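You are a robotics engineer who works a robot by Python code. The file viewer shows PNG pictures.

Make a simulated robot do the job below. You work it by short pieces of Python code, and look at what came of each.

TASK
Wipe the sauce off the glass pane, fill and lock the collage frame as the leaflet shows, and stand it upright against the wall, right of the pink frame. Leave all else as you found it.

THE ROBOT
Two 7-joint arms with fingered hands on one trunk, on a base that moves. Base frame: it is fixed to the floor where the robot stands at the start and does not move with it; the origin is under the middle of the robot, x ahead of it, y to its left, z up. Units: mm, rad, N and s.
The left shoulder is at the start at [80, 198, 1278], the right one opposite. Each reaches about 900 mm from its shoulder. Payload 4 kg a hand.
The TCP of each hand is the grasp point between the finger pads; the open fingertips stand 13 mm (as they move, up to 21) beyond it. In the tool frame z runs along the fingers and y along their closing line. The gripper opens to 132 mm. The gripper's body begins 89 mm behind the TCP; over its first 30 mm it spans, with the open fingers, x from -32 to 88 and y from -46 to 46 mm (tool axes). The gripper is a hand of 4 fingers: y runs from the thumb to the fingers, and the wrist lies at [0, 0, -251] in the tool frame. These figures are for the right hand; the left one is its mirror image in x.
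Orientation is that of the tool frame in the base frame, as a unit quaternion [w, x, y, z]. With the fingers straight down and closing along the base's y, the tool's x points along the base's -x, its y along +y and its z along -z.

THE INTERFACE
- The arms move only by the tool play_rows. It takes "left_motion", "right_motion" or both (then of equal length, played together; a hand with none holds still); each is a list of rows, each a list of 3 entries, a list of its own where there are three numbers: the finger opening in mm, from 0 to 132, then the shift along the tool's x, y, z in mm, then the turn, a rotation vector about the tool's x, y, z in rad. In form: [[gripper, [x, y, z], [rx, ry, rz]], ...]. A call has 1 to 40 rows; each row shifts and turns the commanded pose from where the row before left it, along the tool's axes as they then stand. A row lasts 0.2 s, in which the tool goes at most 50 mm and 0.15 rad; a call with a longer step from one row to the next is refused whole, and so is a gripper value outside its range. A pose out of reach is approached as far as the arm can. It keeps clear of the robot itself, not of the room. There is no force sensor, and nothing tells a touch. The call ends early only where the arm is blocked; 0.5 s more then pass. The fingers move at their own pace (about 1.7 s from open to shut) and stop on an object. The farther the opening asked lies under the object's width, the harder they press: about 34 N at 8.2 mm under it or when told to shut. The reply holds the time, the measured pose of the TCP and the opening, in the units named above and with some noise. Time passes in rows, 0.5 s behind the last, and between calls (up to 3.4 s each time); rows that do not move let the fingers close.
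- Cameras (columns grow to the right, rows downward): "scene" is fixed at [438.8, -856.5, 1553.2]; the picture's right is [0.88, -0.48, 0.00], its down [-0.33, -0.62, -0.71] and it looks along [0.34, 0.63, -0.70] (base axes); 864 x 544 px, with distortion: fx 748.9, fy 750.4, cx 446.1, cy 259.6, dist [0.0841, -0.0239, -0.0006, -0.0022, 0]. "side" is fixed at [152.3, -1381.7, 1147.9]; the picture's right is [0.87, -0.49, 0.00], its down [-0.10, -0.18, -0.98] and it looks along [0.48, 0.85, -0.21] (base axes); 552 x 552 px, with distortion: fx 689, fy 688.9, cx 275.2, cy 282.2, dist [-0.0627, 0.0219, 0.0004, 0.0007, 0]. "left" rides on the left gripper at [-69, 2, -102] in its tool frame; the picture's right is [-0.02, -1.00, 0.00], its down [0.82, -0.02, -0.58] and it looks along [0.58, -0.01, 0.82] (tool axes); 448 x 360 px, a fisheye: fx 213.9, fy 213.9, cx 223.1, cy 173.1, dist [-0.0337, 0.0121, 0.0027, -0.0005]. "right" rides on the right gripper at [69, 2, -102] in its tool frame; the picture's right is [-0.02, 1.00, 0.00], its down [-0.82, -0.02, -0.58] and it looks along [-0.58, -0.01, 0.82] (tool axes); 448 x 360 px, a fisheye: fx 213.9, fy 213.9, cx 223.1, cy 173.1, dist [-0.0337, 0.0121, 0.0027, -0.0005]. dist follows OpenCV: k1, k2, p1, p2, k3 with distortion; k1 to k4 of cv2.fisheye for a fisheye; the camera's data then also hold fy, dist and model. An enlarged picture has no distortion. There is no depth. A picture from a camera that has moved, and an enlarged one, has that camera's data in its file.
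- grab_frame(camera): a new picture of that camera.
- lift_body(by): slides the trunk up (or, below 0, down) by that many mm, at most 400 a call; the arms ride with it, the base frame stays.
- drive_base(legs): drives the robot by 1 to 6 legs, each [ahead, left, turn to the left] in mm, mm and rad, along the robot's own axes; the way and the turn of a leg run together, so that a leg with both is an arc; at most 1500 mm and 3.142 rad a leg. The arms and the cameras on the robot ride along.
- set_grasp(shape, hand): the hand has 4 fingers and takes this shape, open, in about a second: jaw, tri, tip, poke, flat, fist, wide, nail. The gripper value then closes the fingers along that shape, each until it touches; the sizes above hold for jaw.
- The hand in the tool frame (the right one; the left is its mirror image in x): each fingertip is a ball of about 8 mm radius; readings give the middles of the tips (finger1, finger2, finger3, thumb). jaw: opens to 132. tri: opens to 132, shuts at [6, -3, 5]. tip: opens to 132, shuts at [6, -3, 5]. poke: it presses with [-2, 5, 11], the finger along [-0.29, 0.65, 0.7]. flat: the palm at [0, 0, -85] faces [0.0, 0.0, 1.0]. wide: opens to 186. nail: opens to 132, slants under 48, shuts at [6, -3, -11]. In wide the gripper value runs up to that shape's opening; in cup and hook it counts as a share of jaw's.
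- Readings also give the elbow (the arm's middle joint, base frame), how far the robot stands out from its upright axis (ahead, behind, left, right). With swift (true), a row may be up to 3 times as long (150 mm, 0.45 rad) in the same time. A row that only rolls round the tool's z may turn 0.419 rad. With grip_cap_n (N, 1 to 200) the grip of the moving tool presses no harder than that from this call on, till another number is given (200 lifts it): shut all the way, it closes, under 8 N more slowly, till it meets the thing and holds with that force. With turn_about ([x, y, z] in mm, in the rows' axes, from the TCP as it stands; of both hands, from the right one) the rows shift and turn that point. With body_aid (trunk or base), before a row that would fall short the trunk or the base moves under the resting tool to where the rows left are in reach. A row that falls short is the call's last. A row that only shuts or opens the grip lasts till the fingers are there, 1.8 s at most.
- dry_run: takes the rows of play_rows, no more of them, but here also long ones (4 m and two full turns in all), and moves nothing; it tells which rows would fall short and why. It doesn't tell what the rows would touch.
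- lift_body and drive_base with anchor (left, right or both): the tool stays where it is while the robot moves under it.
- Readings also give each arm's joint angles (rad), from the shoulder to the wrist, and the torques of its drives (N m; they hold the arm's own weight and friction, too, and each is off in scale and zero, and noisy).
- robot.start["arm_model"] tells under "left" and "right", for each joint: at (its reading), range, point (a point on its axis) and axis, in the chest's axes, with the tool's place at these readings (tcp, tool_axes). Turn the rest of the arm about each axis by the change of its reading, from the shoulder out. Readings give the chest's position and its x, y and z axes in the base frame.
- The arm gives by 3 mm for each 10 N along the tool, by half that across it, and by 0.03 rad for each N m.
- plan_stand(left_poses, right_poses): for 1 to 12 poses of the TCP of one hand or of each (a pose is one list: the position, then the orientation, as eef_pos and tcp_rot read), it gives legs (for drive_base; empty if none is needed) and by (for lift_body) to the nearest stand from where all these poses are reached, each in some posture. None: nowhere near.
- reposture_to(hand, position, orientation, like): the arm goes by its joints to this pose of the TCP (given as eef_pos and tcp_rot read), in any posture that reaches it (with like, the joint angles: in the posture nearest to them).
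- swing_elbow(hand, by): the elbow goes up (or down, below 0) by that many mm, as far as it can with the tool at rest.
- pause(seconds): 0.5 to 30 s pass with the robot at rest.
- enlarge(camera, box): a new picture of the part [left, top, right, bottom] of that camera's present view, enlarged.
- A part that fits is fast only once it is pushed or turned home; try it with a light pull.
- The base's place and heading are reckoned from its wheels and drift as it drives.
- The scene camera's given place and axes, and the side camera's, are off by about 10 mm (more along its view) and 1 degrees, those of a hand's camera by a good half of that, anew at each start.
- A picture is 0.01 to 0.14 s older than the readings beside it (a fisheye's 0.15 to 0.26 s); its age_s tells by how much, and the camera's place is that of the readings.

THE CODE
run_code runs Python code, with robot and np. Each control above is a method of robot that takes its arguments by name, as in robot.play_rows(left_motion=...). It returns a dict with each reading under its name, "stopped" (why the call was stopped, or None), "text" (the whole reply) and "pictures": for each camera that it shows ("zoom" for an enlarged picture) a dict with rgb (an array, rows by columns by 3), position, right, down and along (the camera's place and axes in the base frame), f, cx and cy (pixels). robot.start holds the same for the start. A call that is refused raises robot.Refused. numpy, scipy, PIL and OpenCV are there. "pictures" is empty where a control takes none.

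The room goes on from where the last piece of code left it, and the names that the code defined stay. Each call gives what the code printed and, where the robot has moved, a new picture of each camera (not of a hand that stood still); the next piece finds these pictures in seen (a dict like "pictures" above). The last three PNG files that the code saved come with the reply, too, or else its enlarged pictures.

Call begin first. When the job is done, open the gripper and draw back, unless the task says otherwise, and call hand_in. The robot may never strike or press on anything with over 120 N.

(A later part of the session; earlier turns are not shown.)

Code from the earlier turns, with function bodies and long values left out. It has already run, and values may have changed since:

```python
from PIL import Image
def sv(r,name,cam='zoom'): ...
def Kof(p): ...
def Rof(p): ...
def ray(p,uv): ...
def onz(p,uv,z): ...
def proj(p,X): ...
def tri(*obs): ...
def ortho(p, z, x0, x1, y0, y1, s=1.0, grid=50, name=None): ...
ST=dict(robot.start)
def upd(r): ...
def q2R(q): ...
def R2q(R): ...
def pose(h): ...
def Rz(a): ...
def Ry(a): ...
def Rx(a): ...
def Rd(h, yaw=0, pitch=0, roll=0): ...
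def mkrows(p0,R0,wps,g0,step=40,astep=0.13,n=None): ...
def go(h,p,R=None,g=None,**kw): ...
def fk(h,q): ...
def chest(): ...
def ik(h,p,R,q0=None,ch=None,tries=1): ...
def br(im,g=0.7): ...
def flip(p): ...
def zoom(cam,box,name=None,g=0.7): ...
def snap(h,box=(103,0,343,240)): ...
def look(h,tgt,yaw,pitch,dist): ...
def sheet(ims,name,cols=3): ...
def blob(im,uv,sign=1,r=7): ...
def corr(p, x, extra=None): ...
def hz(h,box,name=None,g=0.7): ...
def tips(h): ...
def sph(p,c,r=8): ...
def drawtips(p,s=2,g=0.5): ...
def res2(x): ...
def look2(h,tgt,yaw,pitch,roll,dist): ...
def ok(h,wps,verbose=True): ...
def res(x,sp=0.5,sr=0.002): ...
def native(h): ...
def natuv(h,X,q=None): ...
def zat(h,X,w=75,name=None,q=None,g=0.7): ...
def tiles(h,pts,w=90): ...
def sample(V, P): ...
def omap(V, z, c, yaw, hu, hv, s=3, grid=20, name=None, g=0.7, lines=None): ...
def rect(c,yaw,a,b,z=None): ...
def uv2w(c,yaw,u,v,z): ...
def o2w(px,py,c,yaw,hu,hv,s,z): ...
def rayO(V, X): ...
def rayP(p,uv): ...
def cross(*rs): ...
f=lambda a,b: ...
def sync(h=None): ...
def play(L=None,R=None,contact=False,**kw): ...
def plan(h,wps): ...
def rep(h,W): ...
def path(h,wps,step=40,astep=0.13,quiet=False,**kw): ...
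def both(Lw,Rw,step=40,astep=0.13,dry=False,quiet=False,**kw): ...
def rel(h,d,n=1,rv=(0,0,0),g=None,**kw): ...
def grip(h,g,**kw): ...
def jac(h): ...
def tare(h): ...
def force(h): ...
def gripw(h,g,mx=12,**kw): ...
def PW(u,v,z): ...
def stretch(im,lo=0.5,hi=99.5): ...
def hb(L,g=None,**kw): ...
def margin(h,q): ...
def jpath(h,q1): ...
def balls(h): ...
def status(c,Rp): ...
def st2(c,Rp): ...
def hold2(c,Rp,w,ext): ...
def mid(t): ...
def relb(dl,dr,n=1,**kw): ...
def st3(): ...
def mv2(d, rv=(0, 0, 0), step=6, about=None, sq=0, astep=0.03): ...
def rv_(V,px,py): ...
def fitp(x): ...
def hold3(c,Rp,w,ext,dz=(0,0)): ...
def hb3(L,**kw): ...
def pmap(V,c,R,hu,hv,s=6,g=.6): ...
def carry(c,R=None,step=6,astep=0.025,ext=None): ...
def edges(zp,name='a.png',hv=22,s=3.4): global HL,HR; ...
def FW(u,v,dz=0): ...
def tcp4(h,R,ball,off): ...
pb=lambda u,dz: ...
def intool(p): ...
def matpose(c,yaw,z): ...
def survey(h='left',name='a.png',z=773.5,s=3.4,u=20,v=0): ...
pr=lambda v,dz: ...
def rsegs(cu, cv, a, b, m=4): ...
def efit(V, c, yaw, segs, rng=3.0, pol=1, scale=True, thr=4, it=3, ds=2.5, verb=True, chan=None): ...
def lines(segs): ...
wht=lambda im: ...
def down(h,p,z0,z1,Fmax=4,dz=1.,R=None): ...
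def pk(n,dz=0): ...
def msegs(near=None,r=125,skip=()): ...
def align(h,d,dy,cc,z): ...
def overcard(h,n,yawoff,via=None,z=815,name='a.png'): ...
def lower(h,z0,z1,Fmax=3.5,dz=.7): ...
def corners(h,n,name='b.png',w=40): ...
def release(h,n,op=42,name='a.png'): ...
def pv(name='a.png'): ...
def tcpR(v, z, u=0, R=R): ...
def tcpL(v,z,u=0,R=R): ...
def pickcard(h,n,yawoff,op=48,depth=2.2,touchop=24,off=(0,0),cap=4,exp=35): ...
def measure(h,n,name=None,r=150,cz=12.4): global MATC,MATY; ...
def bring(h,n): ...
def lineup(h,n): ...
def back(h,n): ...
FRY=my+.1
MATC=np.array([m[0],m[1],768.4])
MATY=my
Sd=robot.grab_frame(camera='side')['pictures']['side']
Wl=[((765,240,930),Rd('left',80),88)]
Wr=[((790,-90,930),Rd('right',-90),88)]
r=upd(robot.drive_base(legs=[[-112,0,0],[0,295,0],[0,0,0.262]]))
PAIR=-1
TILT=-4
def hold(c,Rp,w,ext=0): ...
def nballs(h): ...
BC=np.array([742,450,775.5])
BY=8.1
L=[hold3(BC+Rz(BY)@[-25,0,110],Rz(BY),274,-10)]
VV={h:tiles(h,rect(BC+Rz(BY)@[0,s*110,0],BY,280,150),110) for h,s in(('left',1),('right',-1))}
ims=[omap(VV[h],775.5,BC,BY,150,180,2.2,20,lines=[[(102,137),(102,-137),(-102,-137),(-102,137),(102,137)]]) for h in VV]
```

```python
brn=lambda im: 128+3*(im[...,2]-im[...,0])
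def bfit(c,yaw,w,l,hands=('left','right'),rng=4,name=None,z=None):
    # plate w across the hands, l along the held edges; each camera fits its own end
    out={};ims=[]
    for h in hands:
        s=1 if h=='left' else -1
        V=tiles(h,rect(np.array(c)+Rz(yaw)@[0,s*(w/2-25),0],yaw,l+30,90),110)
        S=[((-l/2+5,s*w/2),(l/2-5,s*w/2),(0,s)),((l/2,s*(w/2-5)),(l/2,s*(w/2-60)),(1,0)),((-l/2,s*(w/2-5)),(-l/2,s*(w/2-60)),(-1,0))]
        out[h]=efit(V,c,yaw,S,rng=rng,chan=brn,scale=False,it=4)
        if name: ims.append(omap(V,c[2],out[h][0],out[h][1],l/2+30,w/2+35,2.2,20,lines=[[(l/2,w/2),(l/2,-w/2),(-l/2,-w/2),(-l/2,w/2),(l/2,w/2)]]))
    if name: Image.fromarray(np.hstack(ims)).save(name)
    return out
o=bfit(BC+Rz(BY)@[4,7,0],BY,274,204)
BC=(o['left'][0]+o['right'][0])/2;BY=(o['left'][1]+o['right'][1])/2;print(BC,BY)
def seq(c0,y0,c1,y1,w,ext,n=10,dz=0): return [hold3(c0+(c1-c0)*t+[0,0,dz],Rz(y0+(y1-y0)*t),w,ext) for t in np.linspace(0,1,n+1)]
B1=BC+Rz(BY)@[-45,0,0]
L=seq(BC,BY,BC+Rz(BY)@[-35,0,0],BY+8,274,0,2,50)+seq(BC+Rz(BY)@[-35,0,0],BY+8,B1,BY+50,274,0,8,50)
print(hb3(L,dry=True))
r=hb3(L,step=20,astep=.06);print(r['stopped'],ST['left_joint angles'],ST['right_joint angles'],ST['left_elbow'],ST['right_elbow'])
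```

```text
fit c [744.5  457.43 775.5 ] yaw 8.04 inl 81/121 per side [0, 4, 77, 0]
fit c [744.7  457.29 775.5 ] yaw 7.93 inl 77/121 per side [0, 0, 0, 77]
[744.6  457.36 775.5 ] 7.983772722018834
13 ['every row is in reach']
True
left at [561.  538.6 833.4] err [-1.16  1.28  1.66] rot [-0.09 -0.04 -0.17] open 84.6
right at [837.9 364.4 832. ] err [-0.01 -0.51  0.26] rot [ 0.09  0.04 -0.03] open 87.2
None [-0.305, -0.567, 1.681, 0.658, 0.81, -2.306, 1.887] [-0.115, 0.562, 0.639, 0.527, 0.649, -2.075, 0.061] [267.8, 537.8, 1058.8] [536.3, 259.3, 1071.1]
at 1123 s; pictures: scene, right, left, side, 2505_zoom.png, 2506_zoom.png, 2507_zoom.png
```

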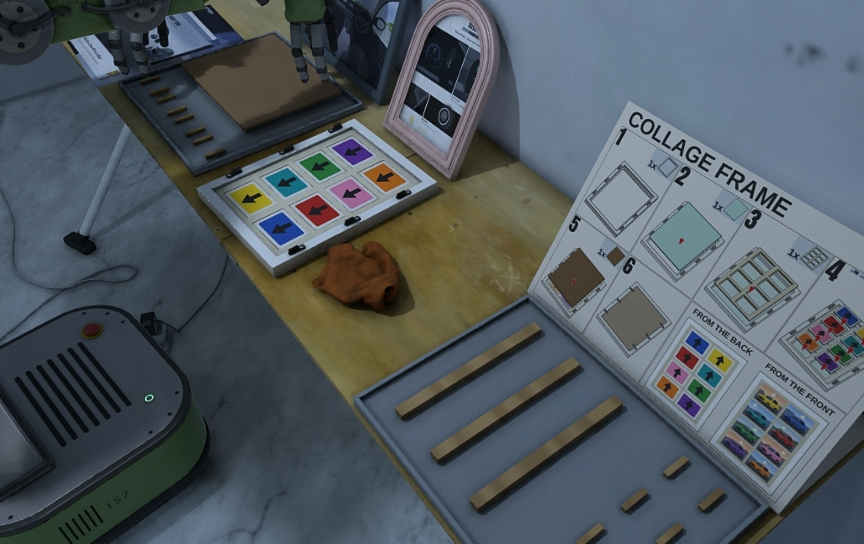

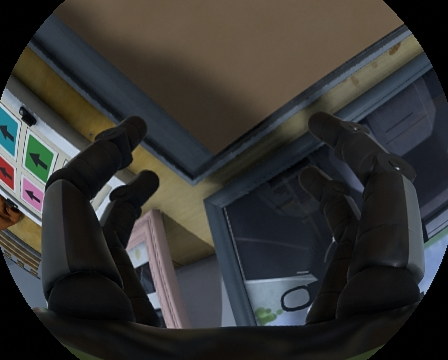

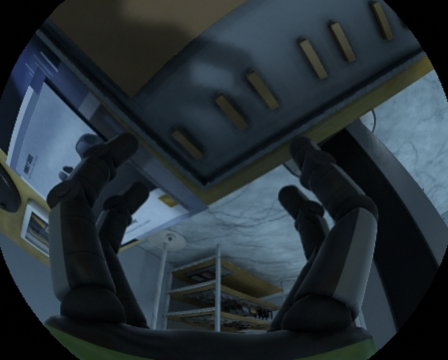

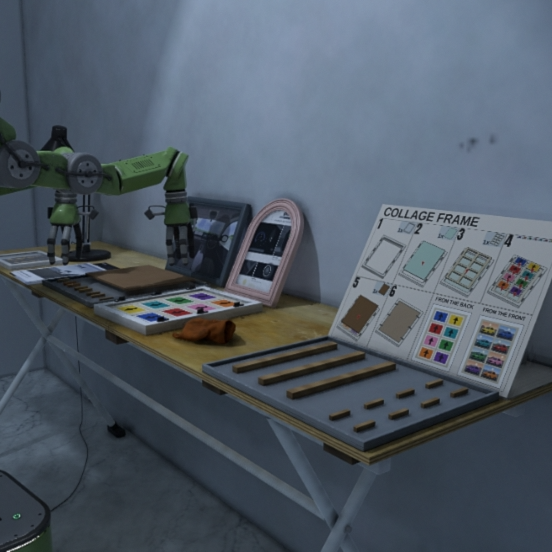

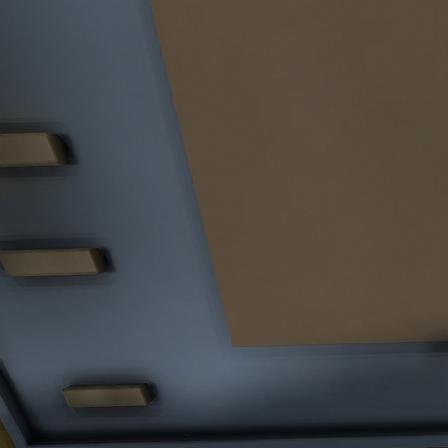

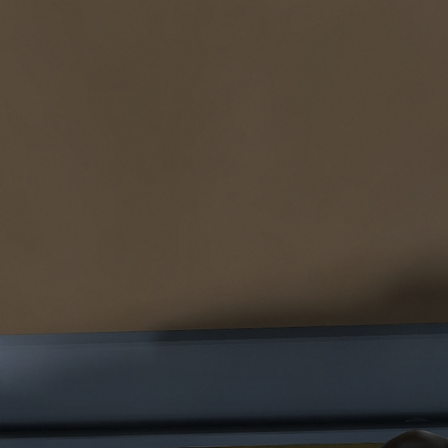

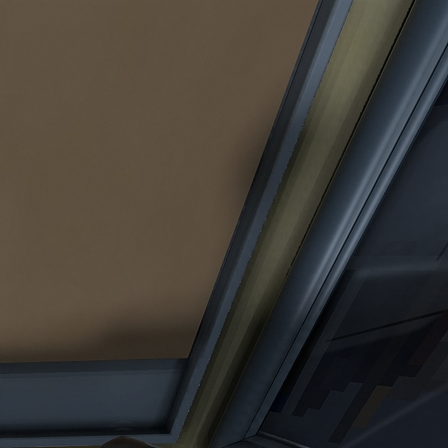

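```python
L=seq(B1,BY+50,BC+Rz(BY)@[-35,0,0],BY+8,274,3,6,50)+seq(BC+Rz(BY)@[-35,0,0],BY+8,BC,BY,274,5,2,50)
r=hb3(L,step=30,astep=.1)
BZ=773.5;c=np.array([BC[0],BC[1],BZ]);Rp=Rz(BY)
for dz in (30,20,14,10): hb3([hold3(c+[0,0,dz],Rp,274,5)],quiet=True,step=10)
for h in ('left','right'): tare(h)
for dz in (6,3,0): hb3([hold3(c+[0,0,dz],Rp,274,5)],quiet=True,contact=True);print(st2(c,Rp))
o=bfit(BC,BY,274,204,name='a.png')
for h in('left','right'): print(np.round((tips(h)-c)@Rp,1).tolist())
```

```text
left at [720.7 624.1 832.4] err [-0.62  0.75  0.66] rot [0.06 0.05 0.13] open 84.6
right at [769.7 291.7 831.9] err [1.82 0.32 0.16] rot [ 0.11 -0.2   0.14] open 87.2
 l [ -0.1 150.4   6.5] F [-0.1 -0.2  0.4] r [  -1.3 -149.5    7.1] F [-0.1  0.2  0.1]
 l [ -0.6 150.    3.3] F [ 0.  -0.   0.3] r [   0.2 -150.8    4.2] F [ 0.5  0.1 -0.4]
 l [ -1.  150.6   0.7] F [-0.5 -0.3  0.9] r [  -0.5 -148.8    0.9] F [-0.1  0.   0.2]
fit c [743.17 456.21 775.5 ] yaw 7.95 inl 98/121 per side [22, 0, 76, 0]
fit c [743.74 457.75 775.5 ] yaw 8.04 inl 101/121 per side [14, 10, 0, 77]
[[51.6, 150.9, 0.8], [50.0, 186.8, 3.3], [-53.5, 186.1, 4.0], [-53.0, 149.7, 0.4]]
[[51.6, -149.2, 0.2], [51.4, -184.3, 3.4], [-51.9, -184.3, 2.7], [-52.3, -148.8, 0.8]]
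at 1133 s; pictures: scene, right, left, side, a.png
```

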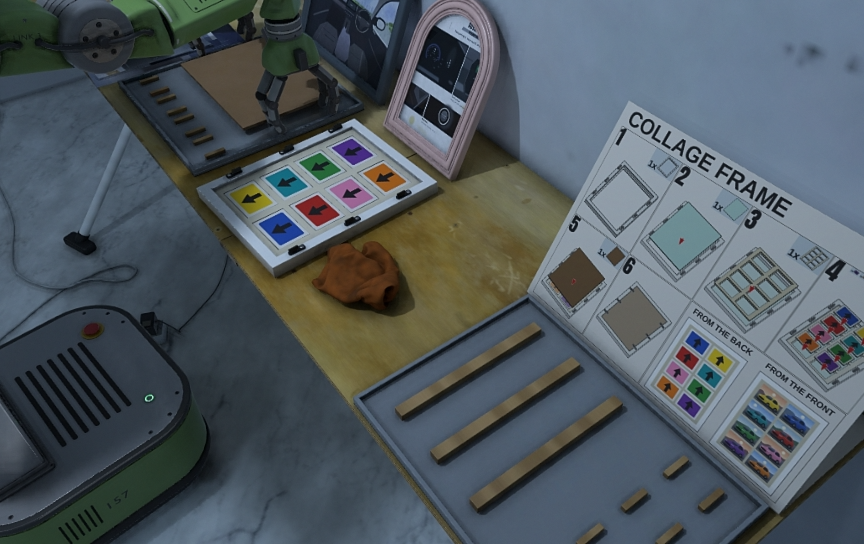

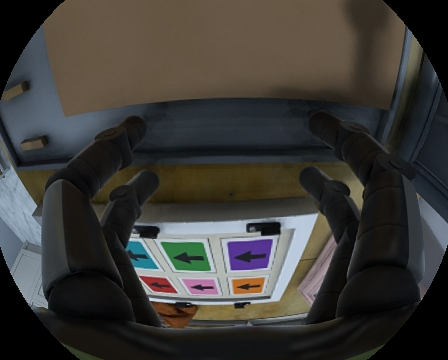

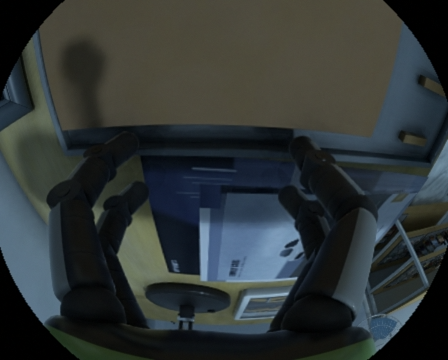

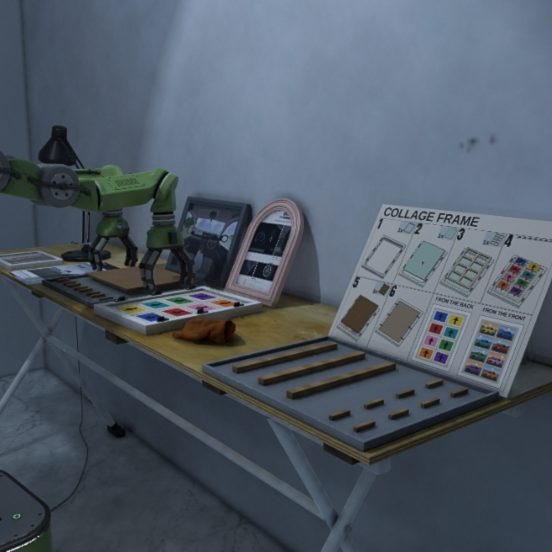

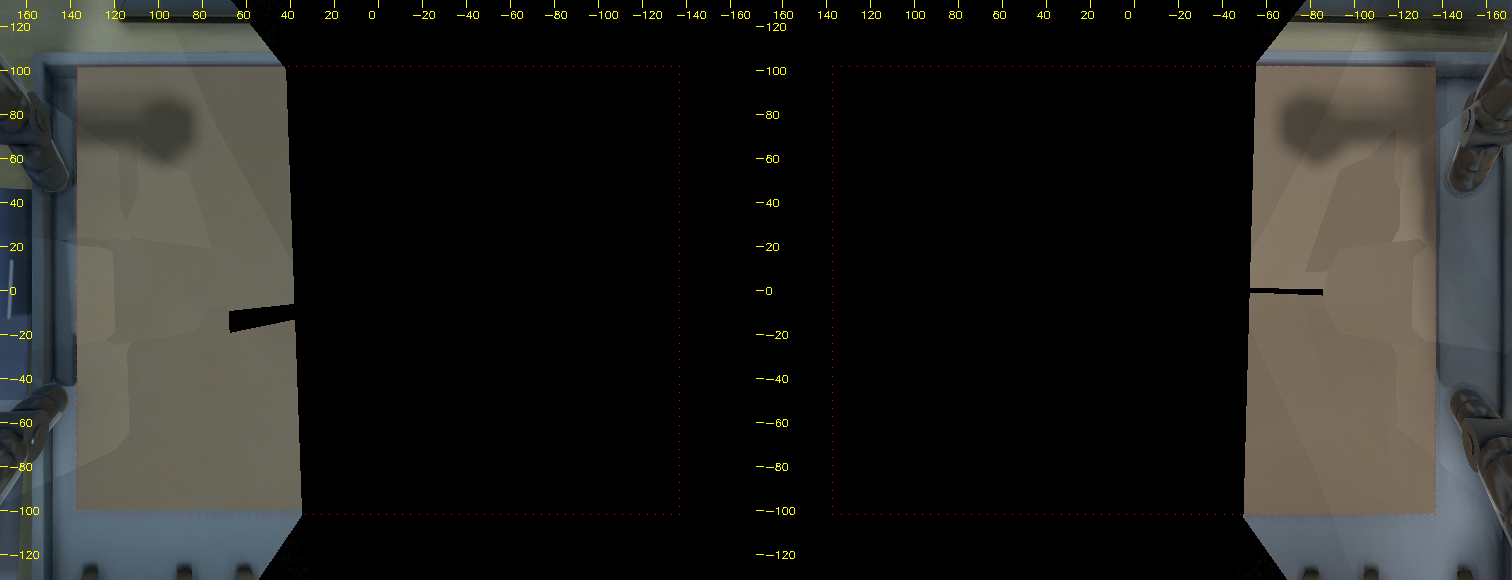

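```python
PS=dict(c=c+[-1,0,0],R=Rp,w=274,ext=5,dz=(-1.6,-.7))
carry(PS['c'],ext=4.9)
for h in ('left','right'): tare(h)
for e in (2,0,-1.5,-3,-4.5,-6):
    carry(PS['c'],ext=e)
    f=[abs(force(h)@Rp[:,1]) for h in('left','right')]
    if np.mean(f)>11: break
```

```text
l [  1.4 150.2  -2.4] F [-0.7 -0.3  0.9] r [   0.1 -149.8    1. ] F [ 0.4 -0.1 -0. ] 0.358 0.098
 l [ -0.8 147.7  -1.8] F [-0.5 -0.1  0.3] r [  -1.  -146.8    0.2] F [-0.5  0.2  0.8] 0.356 0.103
 l [  0.2 146.   -3.2] F [0.3 0.5 0.4] r [  -0.5 -145.2   -0.1] F [-0.2  0.1  1. ] 0.354 0.103
 l [ -1.2 145.1  -1.6] F [ 0.3  2.1 -0. ] r [  -0.1 -143.8    0.6] F [-0.4 -1.2  1.3] 0.356 0.103
 l [  0.4 144.3  -2. ] F [ 0.   4.5 -0.2] r [   0.  -143.6    0.1] F [ 0.1 -3.7  0.1] 0.356 0.103
 l [ -1.1 144.1  -1.5] F [ 1.   7.9 -0.1] r [   0.2 -143.5    0.1] F [-0.  -7.1  0.6] 0.356 0.106
 l [  0.4 143.8  -3.5] F [ 0.6 10.9 -0.1] r [  -0.4 -143.2   -0.4] F [ 1.  -9.6 -2.3] 0.363 0.105
at 1138 s; pictures: scene, right, left, side
```

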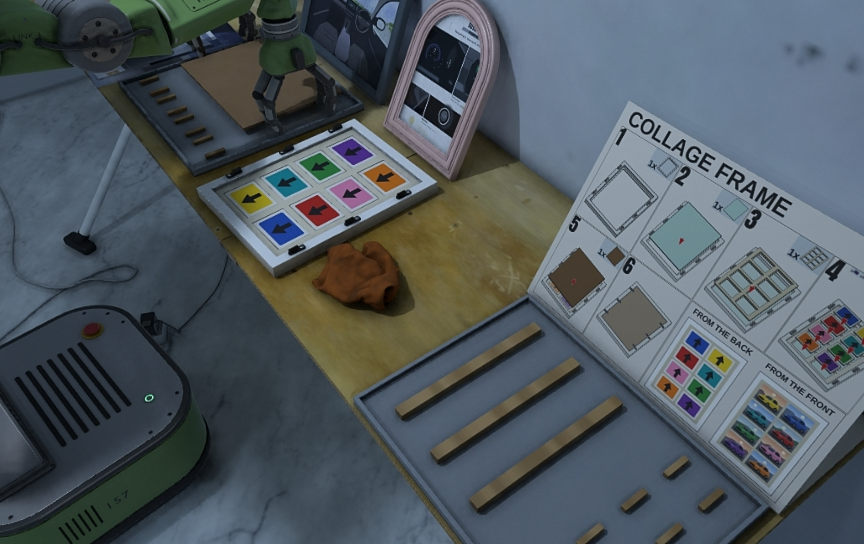

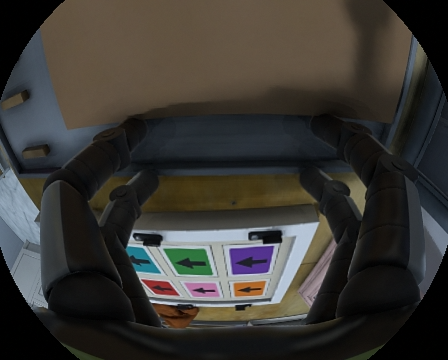

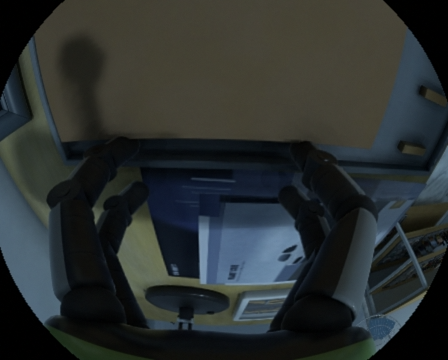

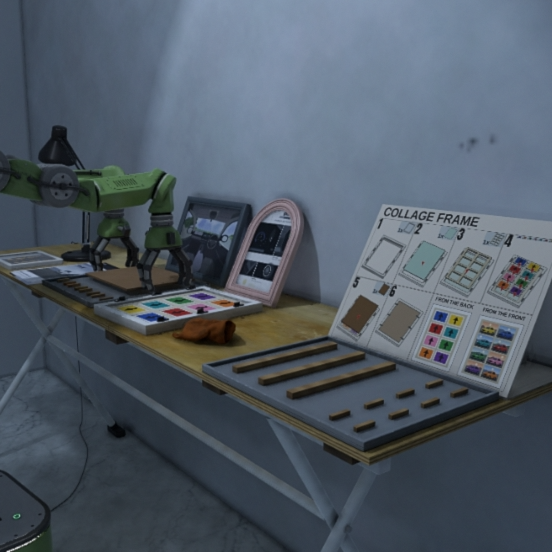

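```python
carry(PS['c'],ext=-7.5)
carry(PS['c']+[0,0,8],step=2.5)
Image.fromarray(br(zoom('side',(60,225,200,325))['rgb'],.6)).save('b.png')
o=bfit(PS['c']+[0,0,1.5],BY,274,204,name='a.png')
```

```text
l [ -1.3 142.7  -2. ] F [ 1.4 15.5 -1.3] r [  -1.2 -143.4   -0.2] F [  2.4 -13.2  -0.9] 0.356 0.106
 l [ -0.2 142.8  -3.3] F [ 0.8 16.4 -1.2] r [  -1.1 -144.    -0.5] F [  2.  -14.2  -4.3] 0.349 0.099
fit c [742.78 455.87 783.  ] yaw 7.99 inl 106/121 per side [15, 22, 69, 0]
fit c [742.01 454.52 783.  ] yaw 8.19 inl 90/121 per side [0, 22, 0, 68]
at 1139 s; pictures: scene, right, left, side, b.png, a.png
```

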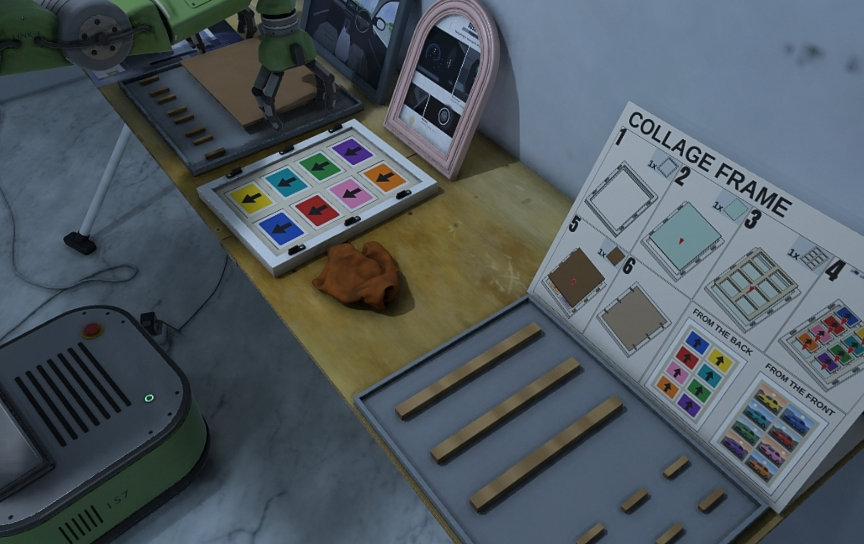

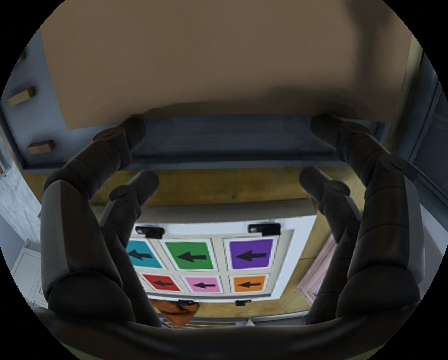

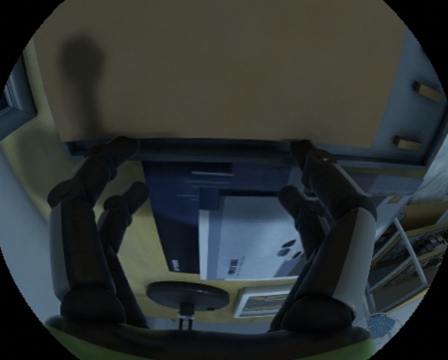

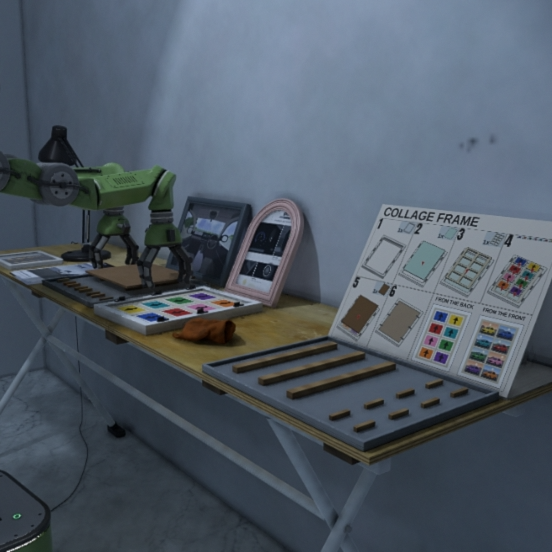

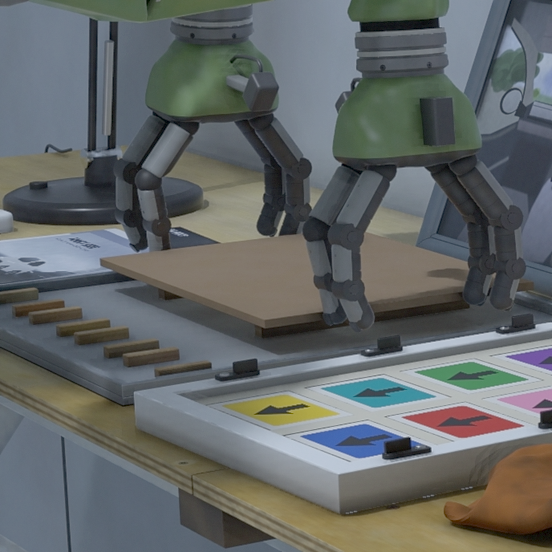

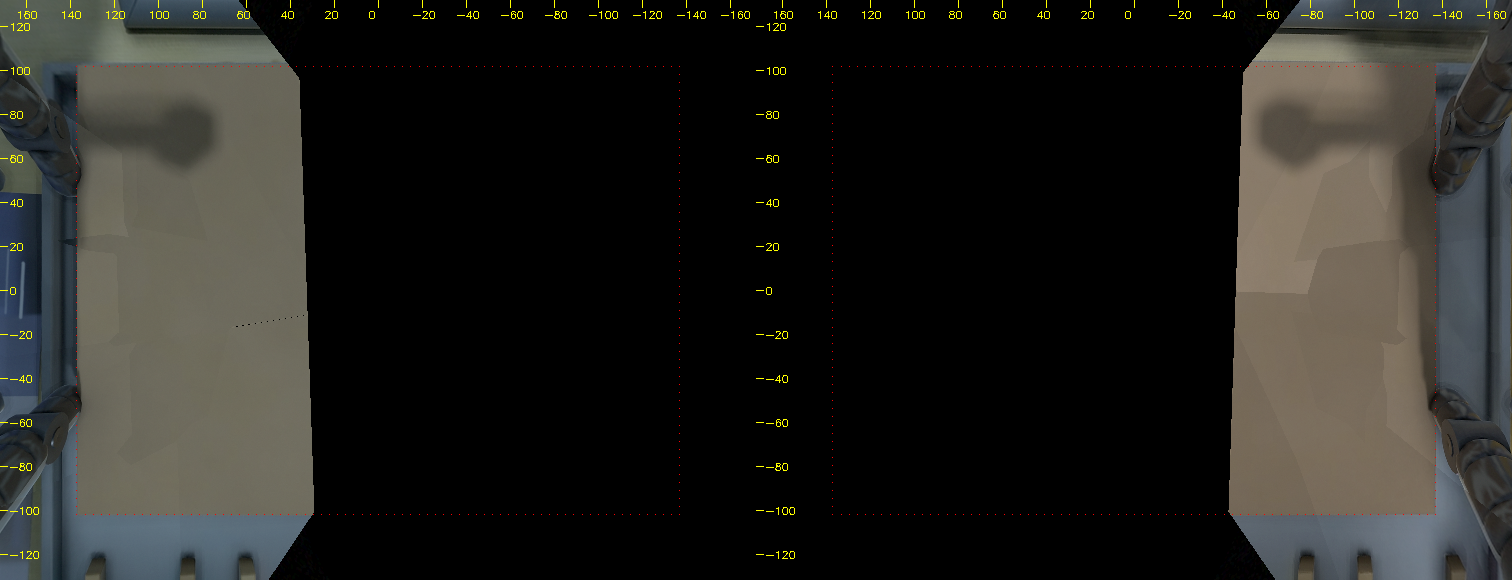

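```python
c0=PS['c'].copy()+[0,0,6]
carry(c0,step=3)
carry(c0+Rz(BY)@[-35,0,0],Rz(BY+8),step=6,astep=.02)
for a,u in ((20,-38),(32,-41),(42,-43),(50,-45)):
    r=carry(c0+Rz(BY)@[u,0,0],Rz(BY+a),step=6,astep=.025)
    if r['stopped']: break
    Rp=PS['R'];sep=(nballs('left')-nballs('right'))@Rp[:,1];print('sep',round(sep,1))
    if sep<283: break
Image.fromarray(br(zoom('side',(40,205,220,335))['rgb'],.6)).save('b.png')
```

```text
l [ -1.6 143.1  -2.3] F [ 1.2 16.1 -1.3] r [  -1.6 -143.8   -3.1] F [  1.5 -13.7  -4. ] 0.342 0.098
 l [ -0.6 142.3  -1.9] F [ 1.1 15.7 -0.5] r [  -2.4 -143.    -0.6] F [  2.5 -13.9  -2.5] 0.01 0.014
 l [ -1.3 143.5  -3.7] F [ 3.6 15.5 -1.3] r [  -1.6 -142.    -0.5] F [  0.8 -14.3  -2.2] -0.166 0.171
sep 285.6
 l [ -0.5 143.6  -2.8] F [ 3.  15.3 -1. ] r [  -1.2 -142.8    0.4] F [  0.4 -14.6  -0.1] -0.33 0.326
sep 286.4
 l [  1.7 143.7  -4.5] F [ 3.6 14.3 -2.2] r [  -1.9 -142.2    0.9] F [  0.6 -15.8  -0.7] -0.44 0.457
sep 285.9
 l [  0.9 142.8  -4.5] F [ 4.6 12.6 -4. ] r [   0.  -142.8   -0.6] F [  0.5 -16.6  -1.3] -0.503 0.553
sep 285.6
at 1150 s; pictures: scene, right, left, side, b.png
```

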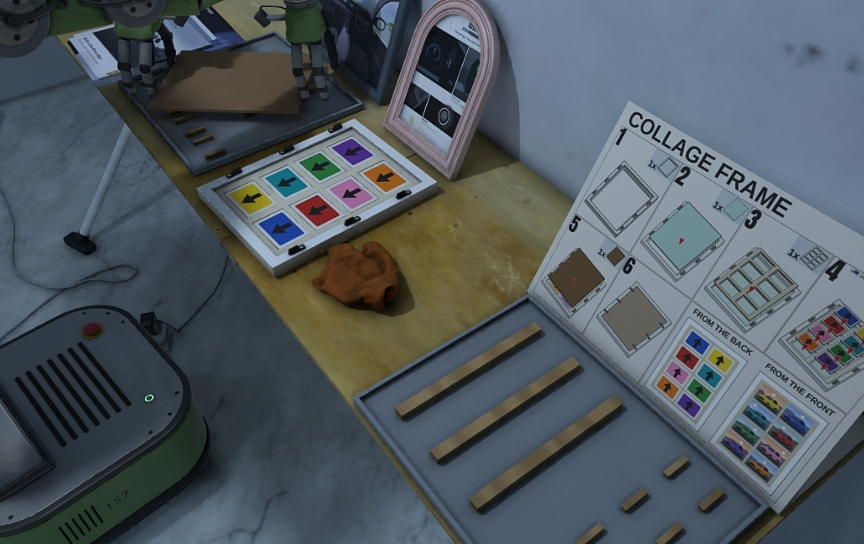

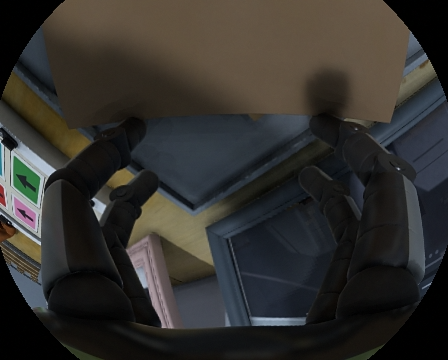

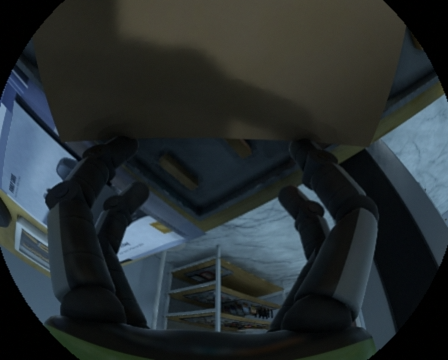

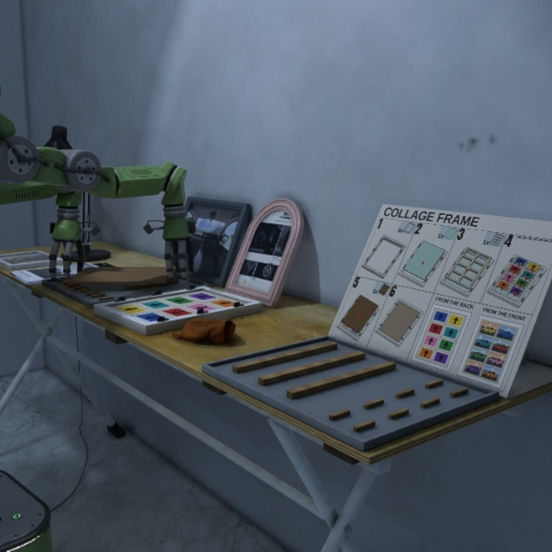

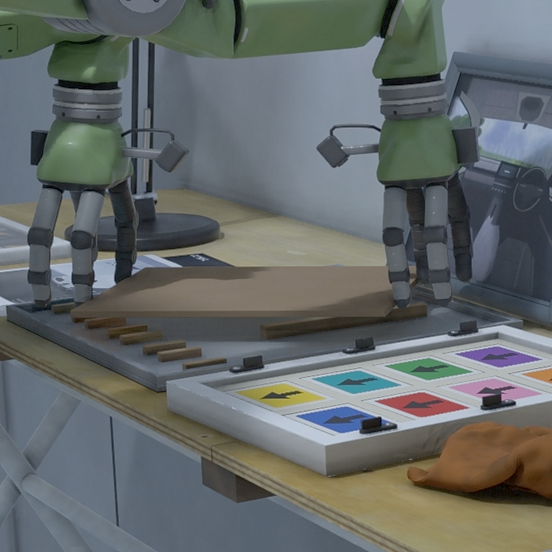

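```python
carry(PS['c']-[0,0,6],step=3)
F0={h:force(h) for h in('left','right')}
for i in range(7):
    carry(PS['c']-[0,0,1.5],step=3)
    dF=[force(h)[2]-F0[h][2] for h in F0]
    if max(dF)>4.5 or sum(dF)>6: break
print(PS['c'],dF)
carry(PS['c']+[0,0,.5],ext=-3);carry(PS['c'],ext=6)
B2=PS['c'].copy();B2[2]=775.5;BY2=BY+50
o=bfit(B2,BY2,274,204,name='a.png')
hb3([hold3(PS['c']+[0,0,12],PS['R'],274,6),hold3(PS['c']+[0,0,90],PS['R'],274,-5)],step=15)
```

```text
l [  0.1 144.   -4.6] F [ 3.9 13.2 -2.6] r [  -0.9 -142.5    0.9] F [  0.3 -15.7  -1.2] -0.501 0.557
 l [ -0.7 142.9  -4.1] F [ 3.6 13.2 -2.5] r [  -0.6 -143.2    0.7] F [  0.  -15.6  -0.6] -0.499 0.56
 l [ -0.9 142.4  -5. ] F [ 3.7 12.8 -2.5] r [  -2.  -142.9   -0.2] F [  0.4 -15.5  -0.3] -0.497 0.562
 l [  0.4 142.5  -4.6] F [ 3.1 12.8 -2.1] r [   0.3 -142.     1.1] F [  0.4 -15.3  -0.4] -0.496 0.565
 l [  0.3 142.7  -4. ] F [ 3.6 12.8 -0.7] r [  -0.8 -143.6    1.9] F [ -0.1 -14.3  -0.4] -0.496 0.567
 l [  0.1 142.9  -2.8] F [ 3.8 11.8  0.3] r [  -0.5 -143.6    2.1] F [  0.  -14.9   0.8] -0.499 0.569
 l [  0.2 142.8  -1.3] F [ 3.8 12.4  3.3] r [  -0.9 -142.5    2. ] F [ -0.2 -15.4   3.1] -0.501 0.578
[699.04 451.11 772.5 ] [np.float64(5.902716795686978), np.float64(4.315939365682694)]
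 l [ -0.3 143.9  -0.3] F [2.3 2.2 0.5] r [   0.6 -143.    -0.1] F [-0.9 -3.8  0. ] -0.511 0.593
 l [  0.1 151.4  -0.2] F [ 3.1 -3.   0.1] r [  -0.2 -151.4   -0.7] F [ 0.1  0.4 -0.5] -0.55 0.634
fit c [699.44 451.61 775.5 ] yaw 58.02 inl 80/121 per side [11, 0, 69, 0]
fit c [700.81 450.5  775.5 ] yaw 58.18 inl 95/121 per side [19, 0, 0, 76]
left at [565.1 535.3 872.4] err [-0.3   0.63  3.16] rot [-0.09 -0.04 -0.03] open 87.3
right at [830.5 366.6 869.5] err [-2.17 -0.96  0.26] rot [-0.28  0.03  0.18] open 88.3
at 1160 s; pictures: scene, right, left, side, a.png
```

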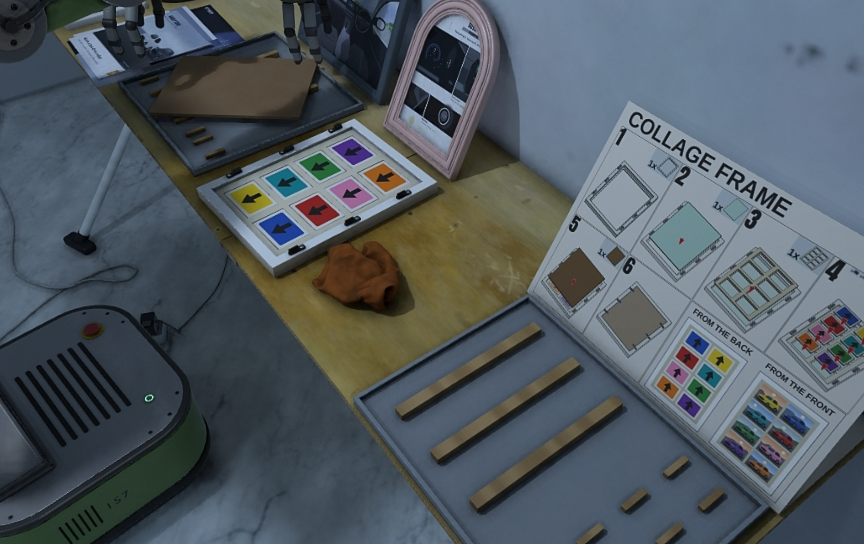

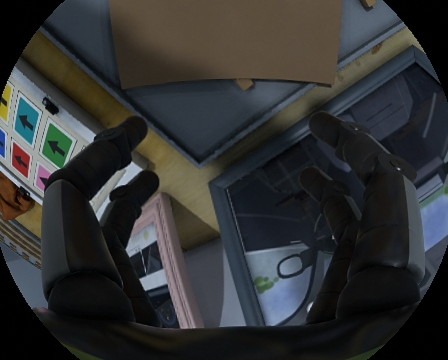

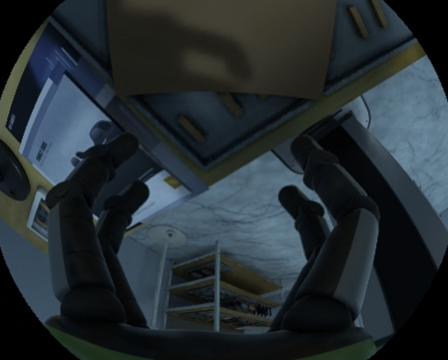

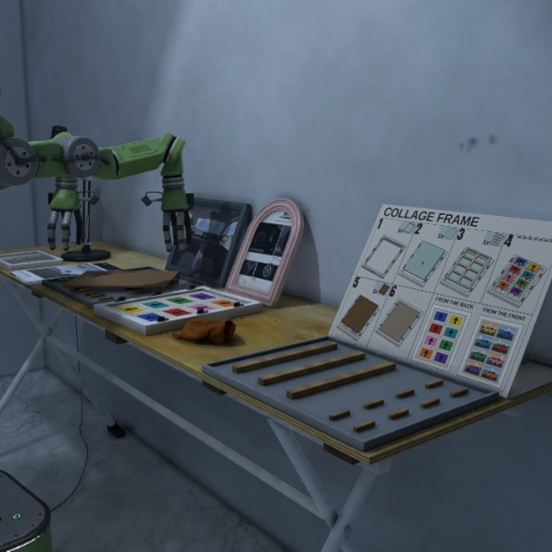

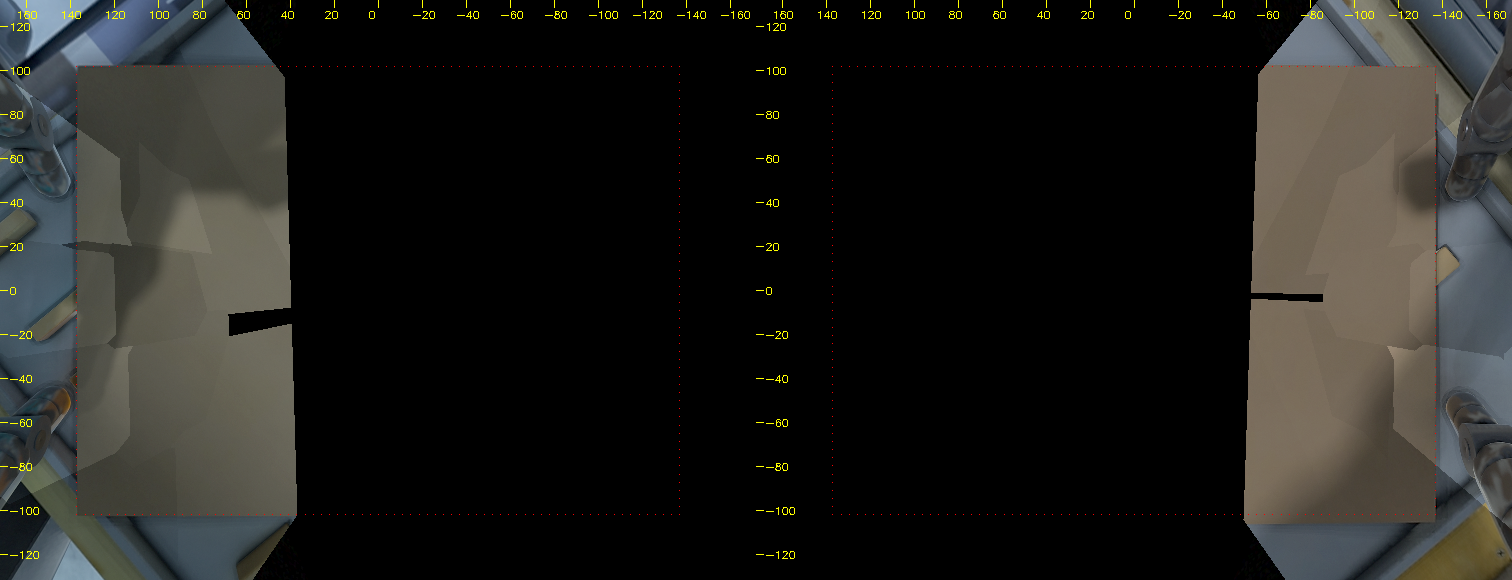

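```python
cN=np.array([665,465,900.])
L=[hold3(cN,Rz(35),274,-5),hold3(cN,Rz(15),274,-5)]
hb3(L)
r=upd(robot.drive_base(legs=[[0,0,-0.262],[-3,-63,0]]));sync();print(r['stopped'],pose('left')[0],pose('right')[0],chest()[0],chest()[1][:,0])
h='right'
W=[(FW(10,0,120),Rd(h,FRY-20,-8),120),(FW(20,0,120),Rd(h,FRY,-12),132)]
assert ok(h,W);path(h,W);upd(robot.pause(seconds=.5))
V=tiles(h,rect(MATC,FRY,335,265),100)
m,my=efit(V,MATC,MATY,msegs(),rng=7,it=5)
omap(V,773.5,m,my,165,150,3,10,'a.png');print((V['position']-m)@Rz(my))
```

```text
left at [624.  616.9 907.3] err [-0.21 -0.34  1.06] rot [ 0.04 -0.27 -0.13] open 87.3
right at [705.5 312.7 906.9] err [-0.29 -0.06  0.66] rot [-0.11  0.19  0.2 ] open 88.3
None [677.7 421.1 907.3] [677.9 104.5 909. ] [ 164.2  266.6 1248.1] [ 1. -0. -0.]
right at [739.4  98.3 892.4] err [-0.24  3.65 -1.1 ] rot [-0.26 -0.03 -0.11] open 131.7
fit c [717.2   92.15 770.07] yaw 10.51 inl 523/720 per side [163, 162, 113, 85]
[-12.31  -0.9  232.44]
at 1169 s; pictures: scene, right, left, side, a.png
```

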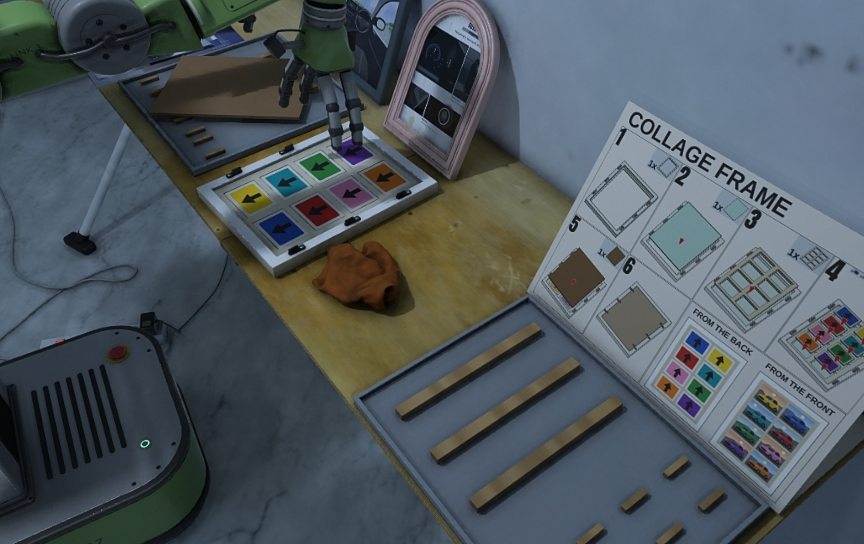

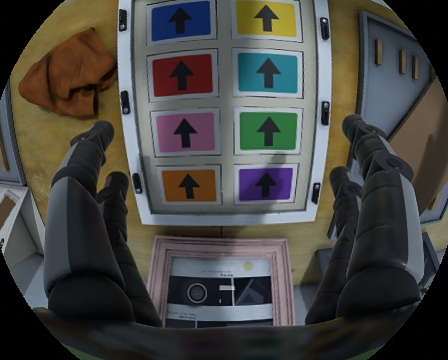

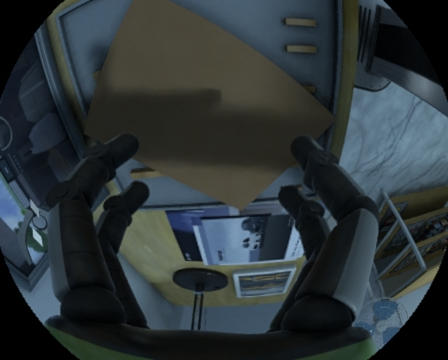

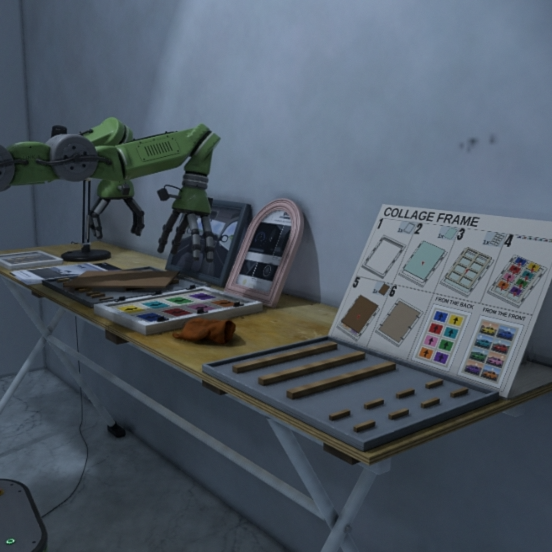

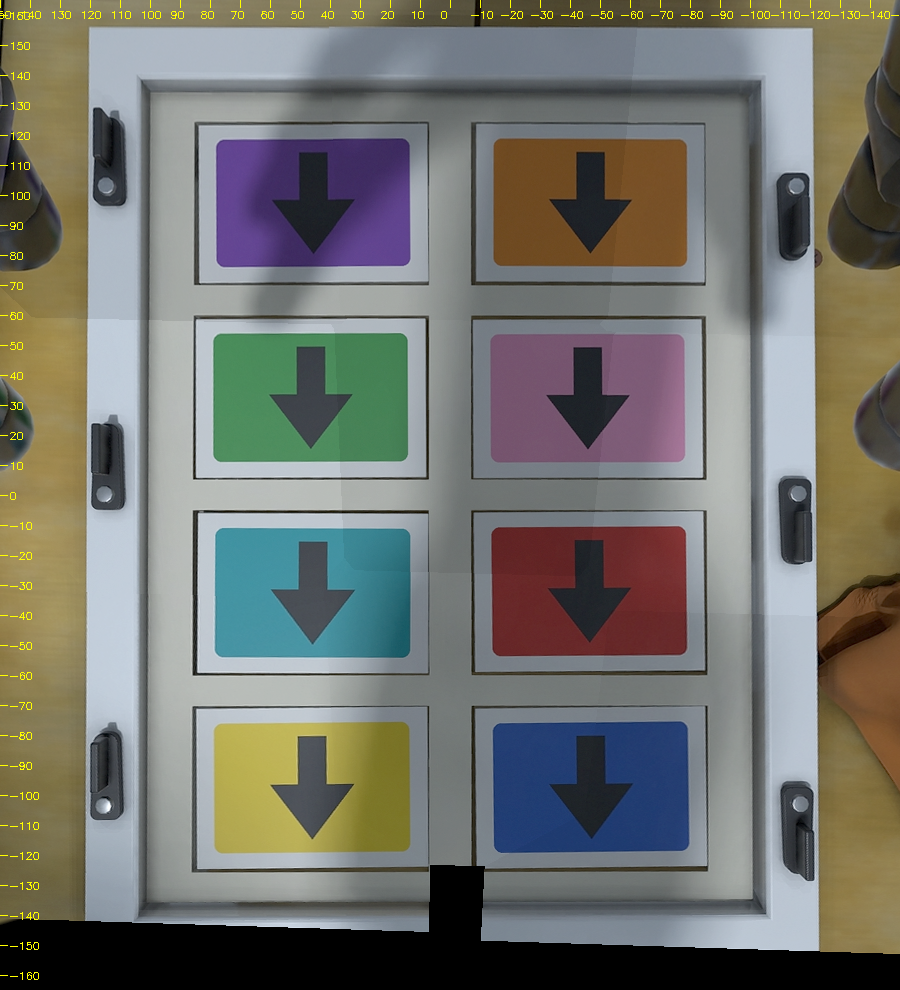

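```python
MATC=np.array([m[0],m[1],768.4]);MATY=my;FRY=my+.1;RF=Rz(FRY);FRC=np.array([m[0],m[1],773.5])+RF@[0,-.7,0]
PAIR=1;TILT=25
B2=np.array([698,452,775.5]);BY2=-32
def route(z,ext,n=12):
    L=[]
    for t in np.linspace(0,1,n+1):
        c=B2+(FRC-B2)*t;c[2]=z
        L.append(hold3(c,Rz(BY2+(FRY-BY2)*min(1,t/.6)),204,ext))
    return L
L=route(850,0)
go('right',FW(0,-90,120),Rd('right',FRY-60,-15),88)
print(hb3([L[-1]],dry=True))
r=hb3([hold3(FRC+[0,0,110],RF,204,10),L[-1]]);print(r['stopped'])
print(hb3(L[::-1],dry=True))
r=hb3(L[::-1],step=35,astep=.08);print(r['stopped'],ST['left_joint angles'],ST['right_joint angles'])
r=hb3(L[:7],step=20,astep=.05);print(r['stopped'],ST['left_joint angles'],ST['right_joint angles'])
r=hb3(L[6:],step=20,astep=.05);print(r['stopped'],ST['left_joint angles'],ST['right_joint angles'])
r=hb3(L[::-1],step=35,astep=.08);print(r['stopped'])
upd(robot.pause(seconds=.5))
o=bfit(B2,BY2,204,274,rng=7,name='a.png')
```

```text
right at [733.1   4.4 891.1] err [-0.79  1.4  -2.4 ] rot [-0.2  -0.22 -0.23] open 87.6
7 ['every row is in reach']
True
left at [701.7 189.1 861.2] err [ 2.    3.47 -0.94] rot [0.13 0.17 0.25] open 87.3
right at [736.2  -2.8 862.1] err [ 1.24 -0.1  -0.04] rot [-0.13  0.    0.21] open 87.7
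None
13 ['every row is in reach']
True
left at [749.5 532.6 860.9] err [ 0.73 -0.64 -1.24] rot [-0.11  0.08  0.38] open 87.3
right at [646.3 370.9 860.6] err [-0.93  0.14 -1.54] rot [-0.24  0.14  0.22] open 87.7
None [0.271, 0.658, 0.712, 0.25, 1.302, -2.506, 0.23] [-0.543, -0.454, 1.684, 0.524, 0.686, -1.632, 1.583]
left at [701.6 366.5 863. ] err [-0.21 -0.85  0.86] rot [-0.34 -0.12 -0.24] open 87.3
right at [713.5 176.5 860.7] err [-0.02  0.39 -1.44] rot [ 0.09 -0.06  0.13] open 87.7
None [0.016, -0.166, 1.459, 0.48, 1.194, -2.15, 0.871] [0.003, -0.019, 1.445, 0.276, 1.173, -2.124, 0.721]
left at [698.8 186.4 863.4] err [-0.9   0.77  1.26] rot [ 0.14  0.07 -0.23] open 87.3
right at [735.2  -1.4 862.7] err [0.24 1.3  0.56] rot [ 0.12 -0.14 -0.16] open 87.7
None [-0.382, -0.056, 1.375, 0.449, 0.949, -1.847, 1.178] [0.337, 0.389, 1.119, 0.113, 1.239, -2.309, 0.386]
left at [748.  534.9 862.5] err [-0.77  1.66  0.36] rot [-0.16  0.18  0.37] open 87.3
right at [645.8 370.7 859.3] err [-1.43 -0.06 -2.84] rot [-0.21  0.03  0.31] open 87.7
None
fit c [699.38 449.83 775.5 ] yaw -32.15 inl 110/149 per side [17, 18, 75, 0]
fit c [698.18 446.72 775.5 ] yaw -32.23 inl 97/149 per side [10, 10, 0, 77]
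at 1194 s; pictures: scene, right, left, side, a.png
```

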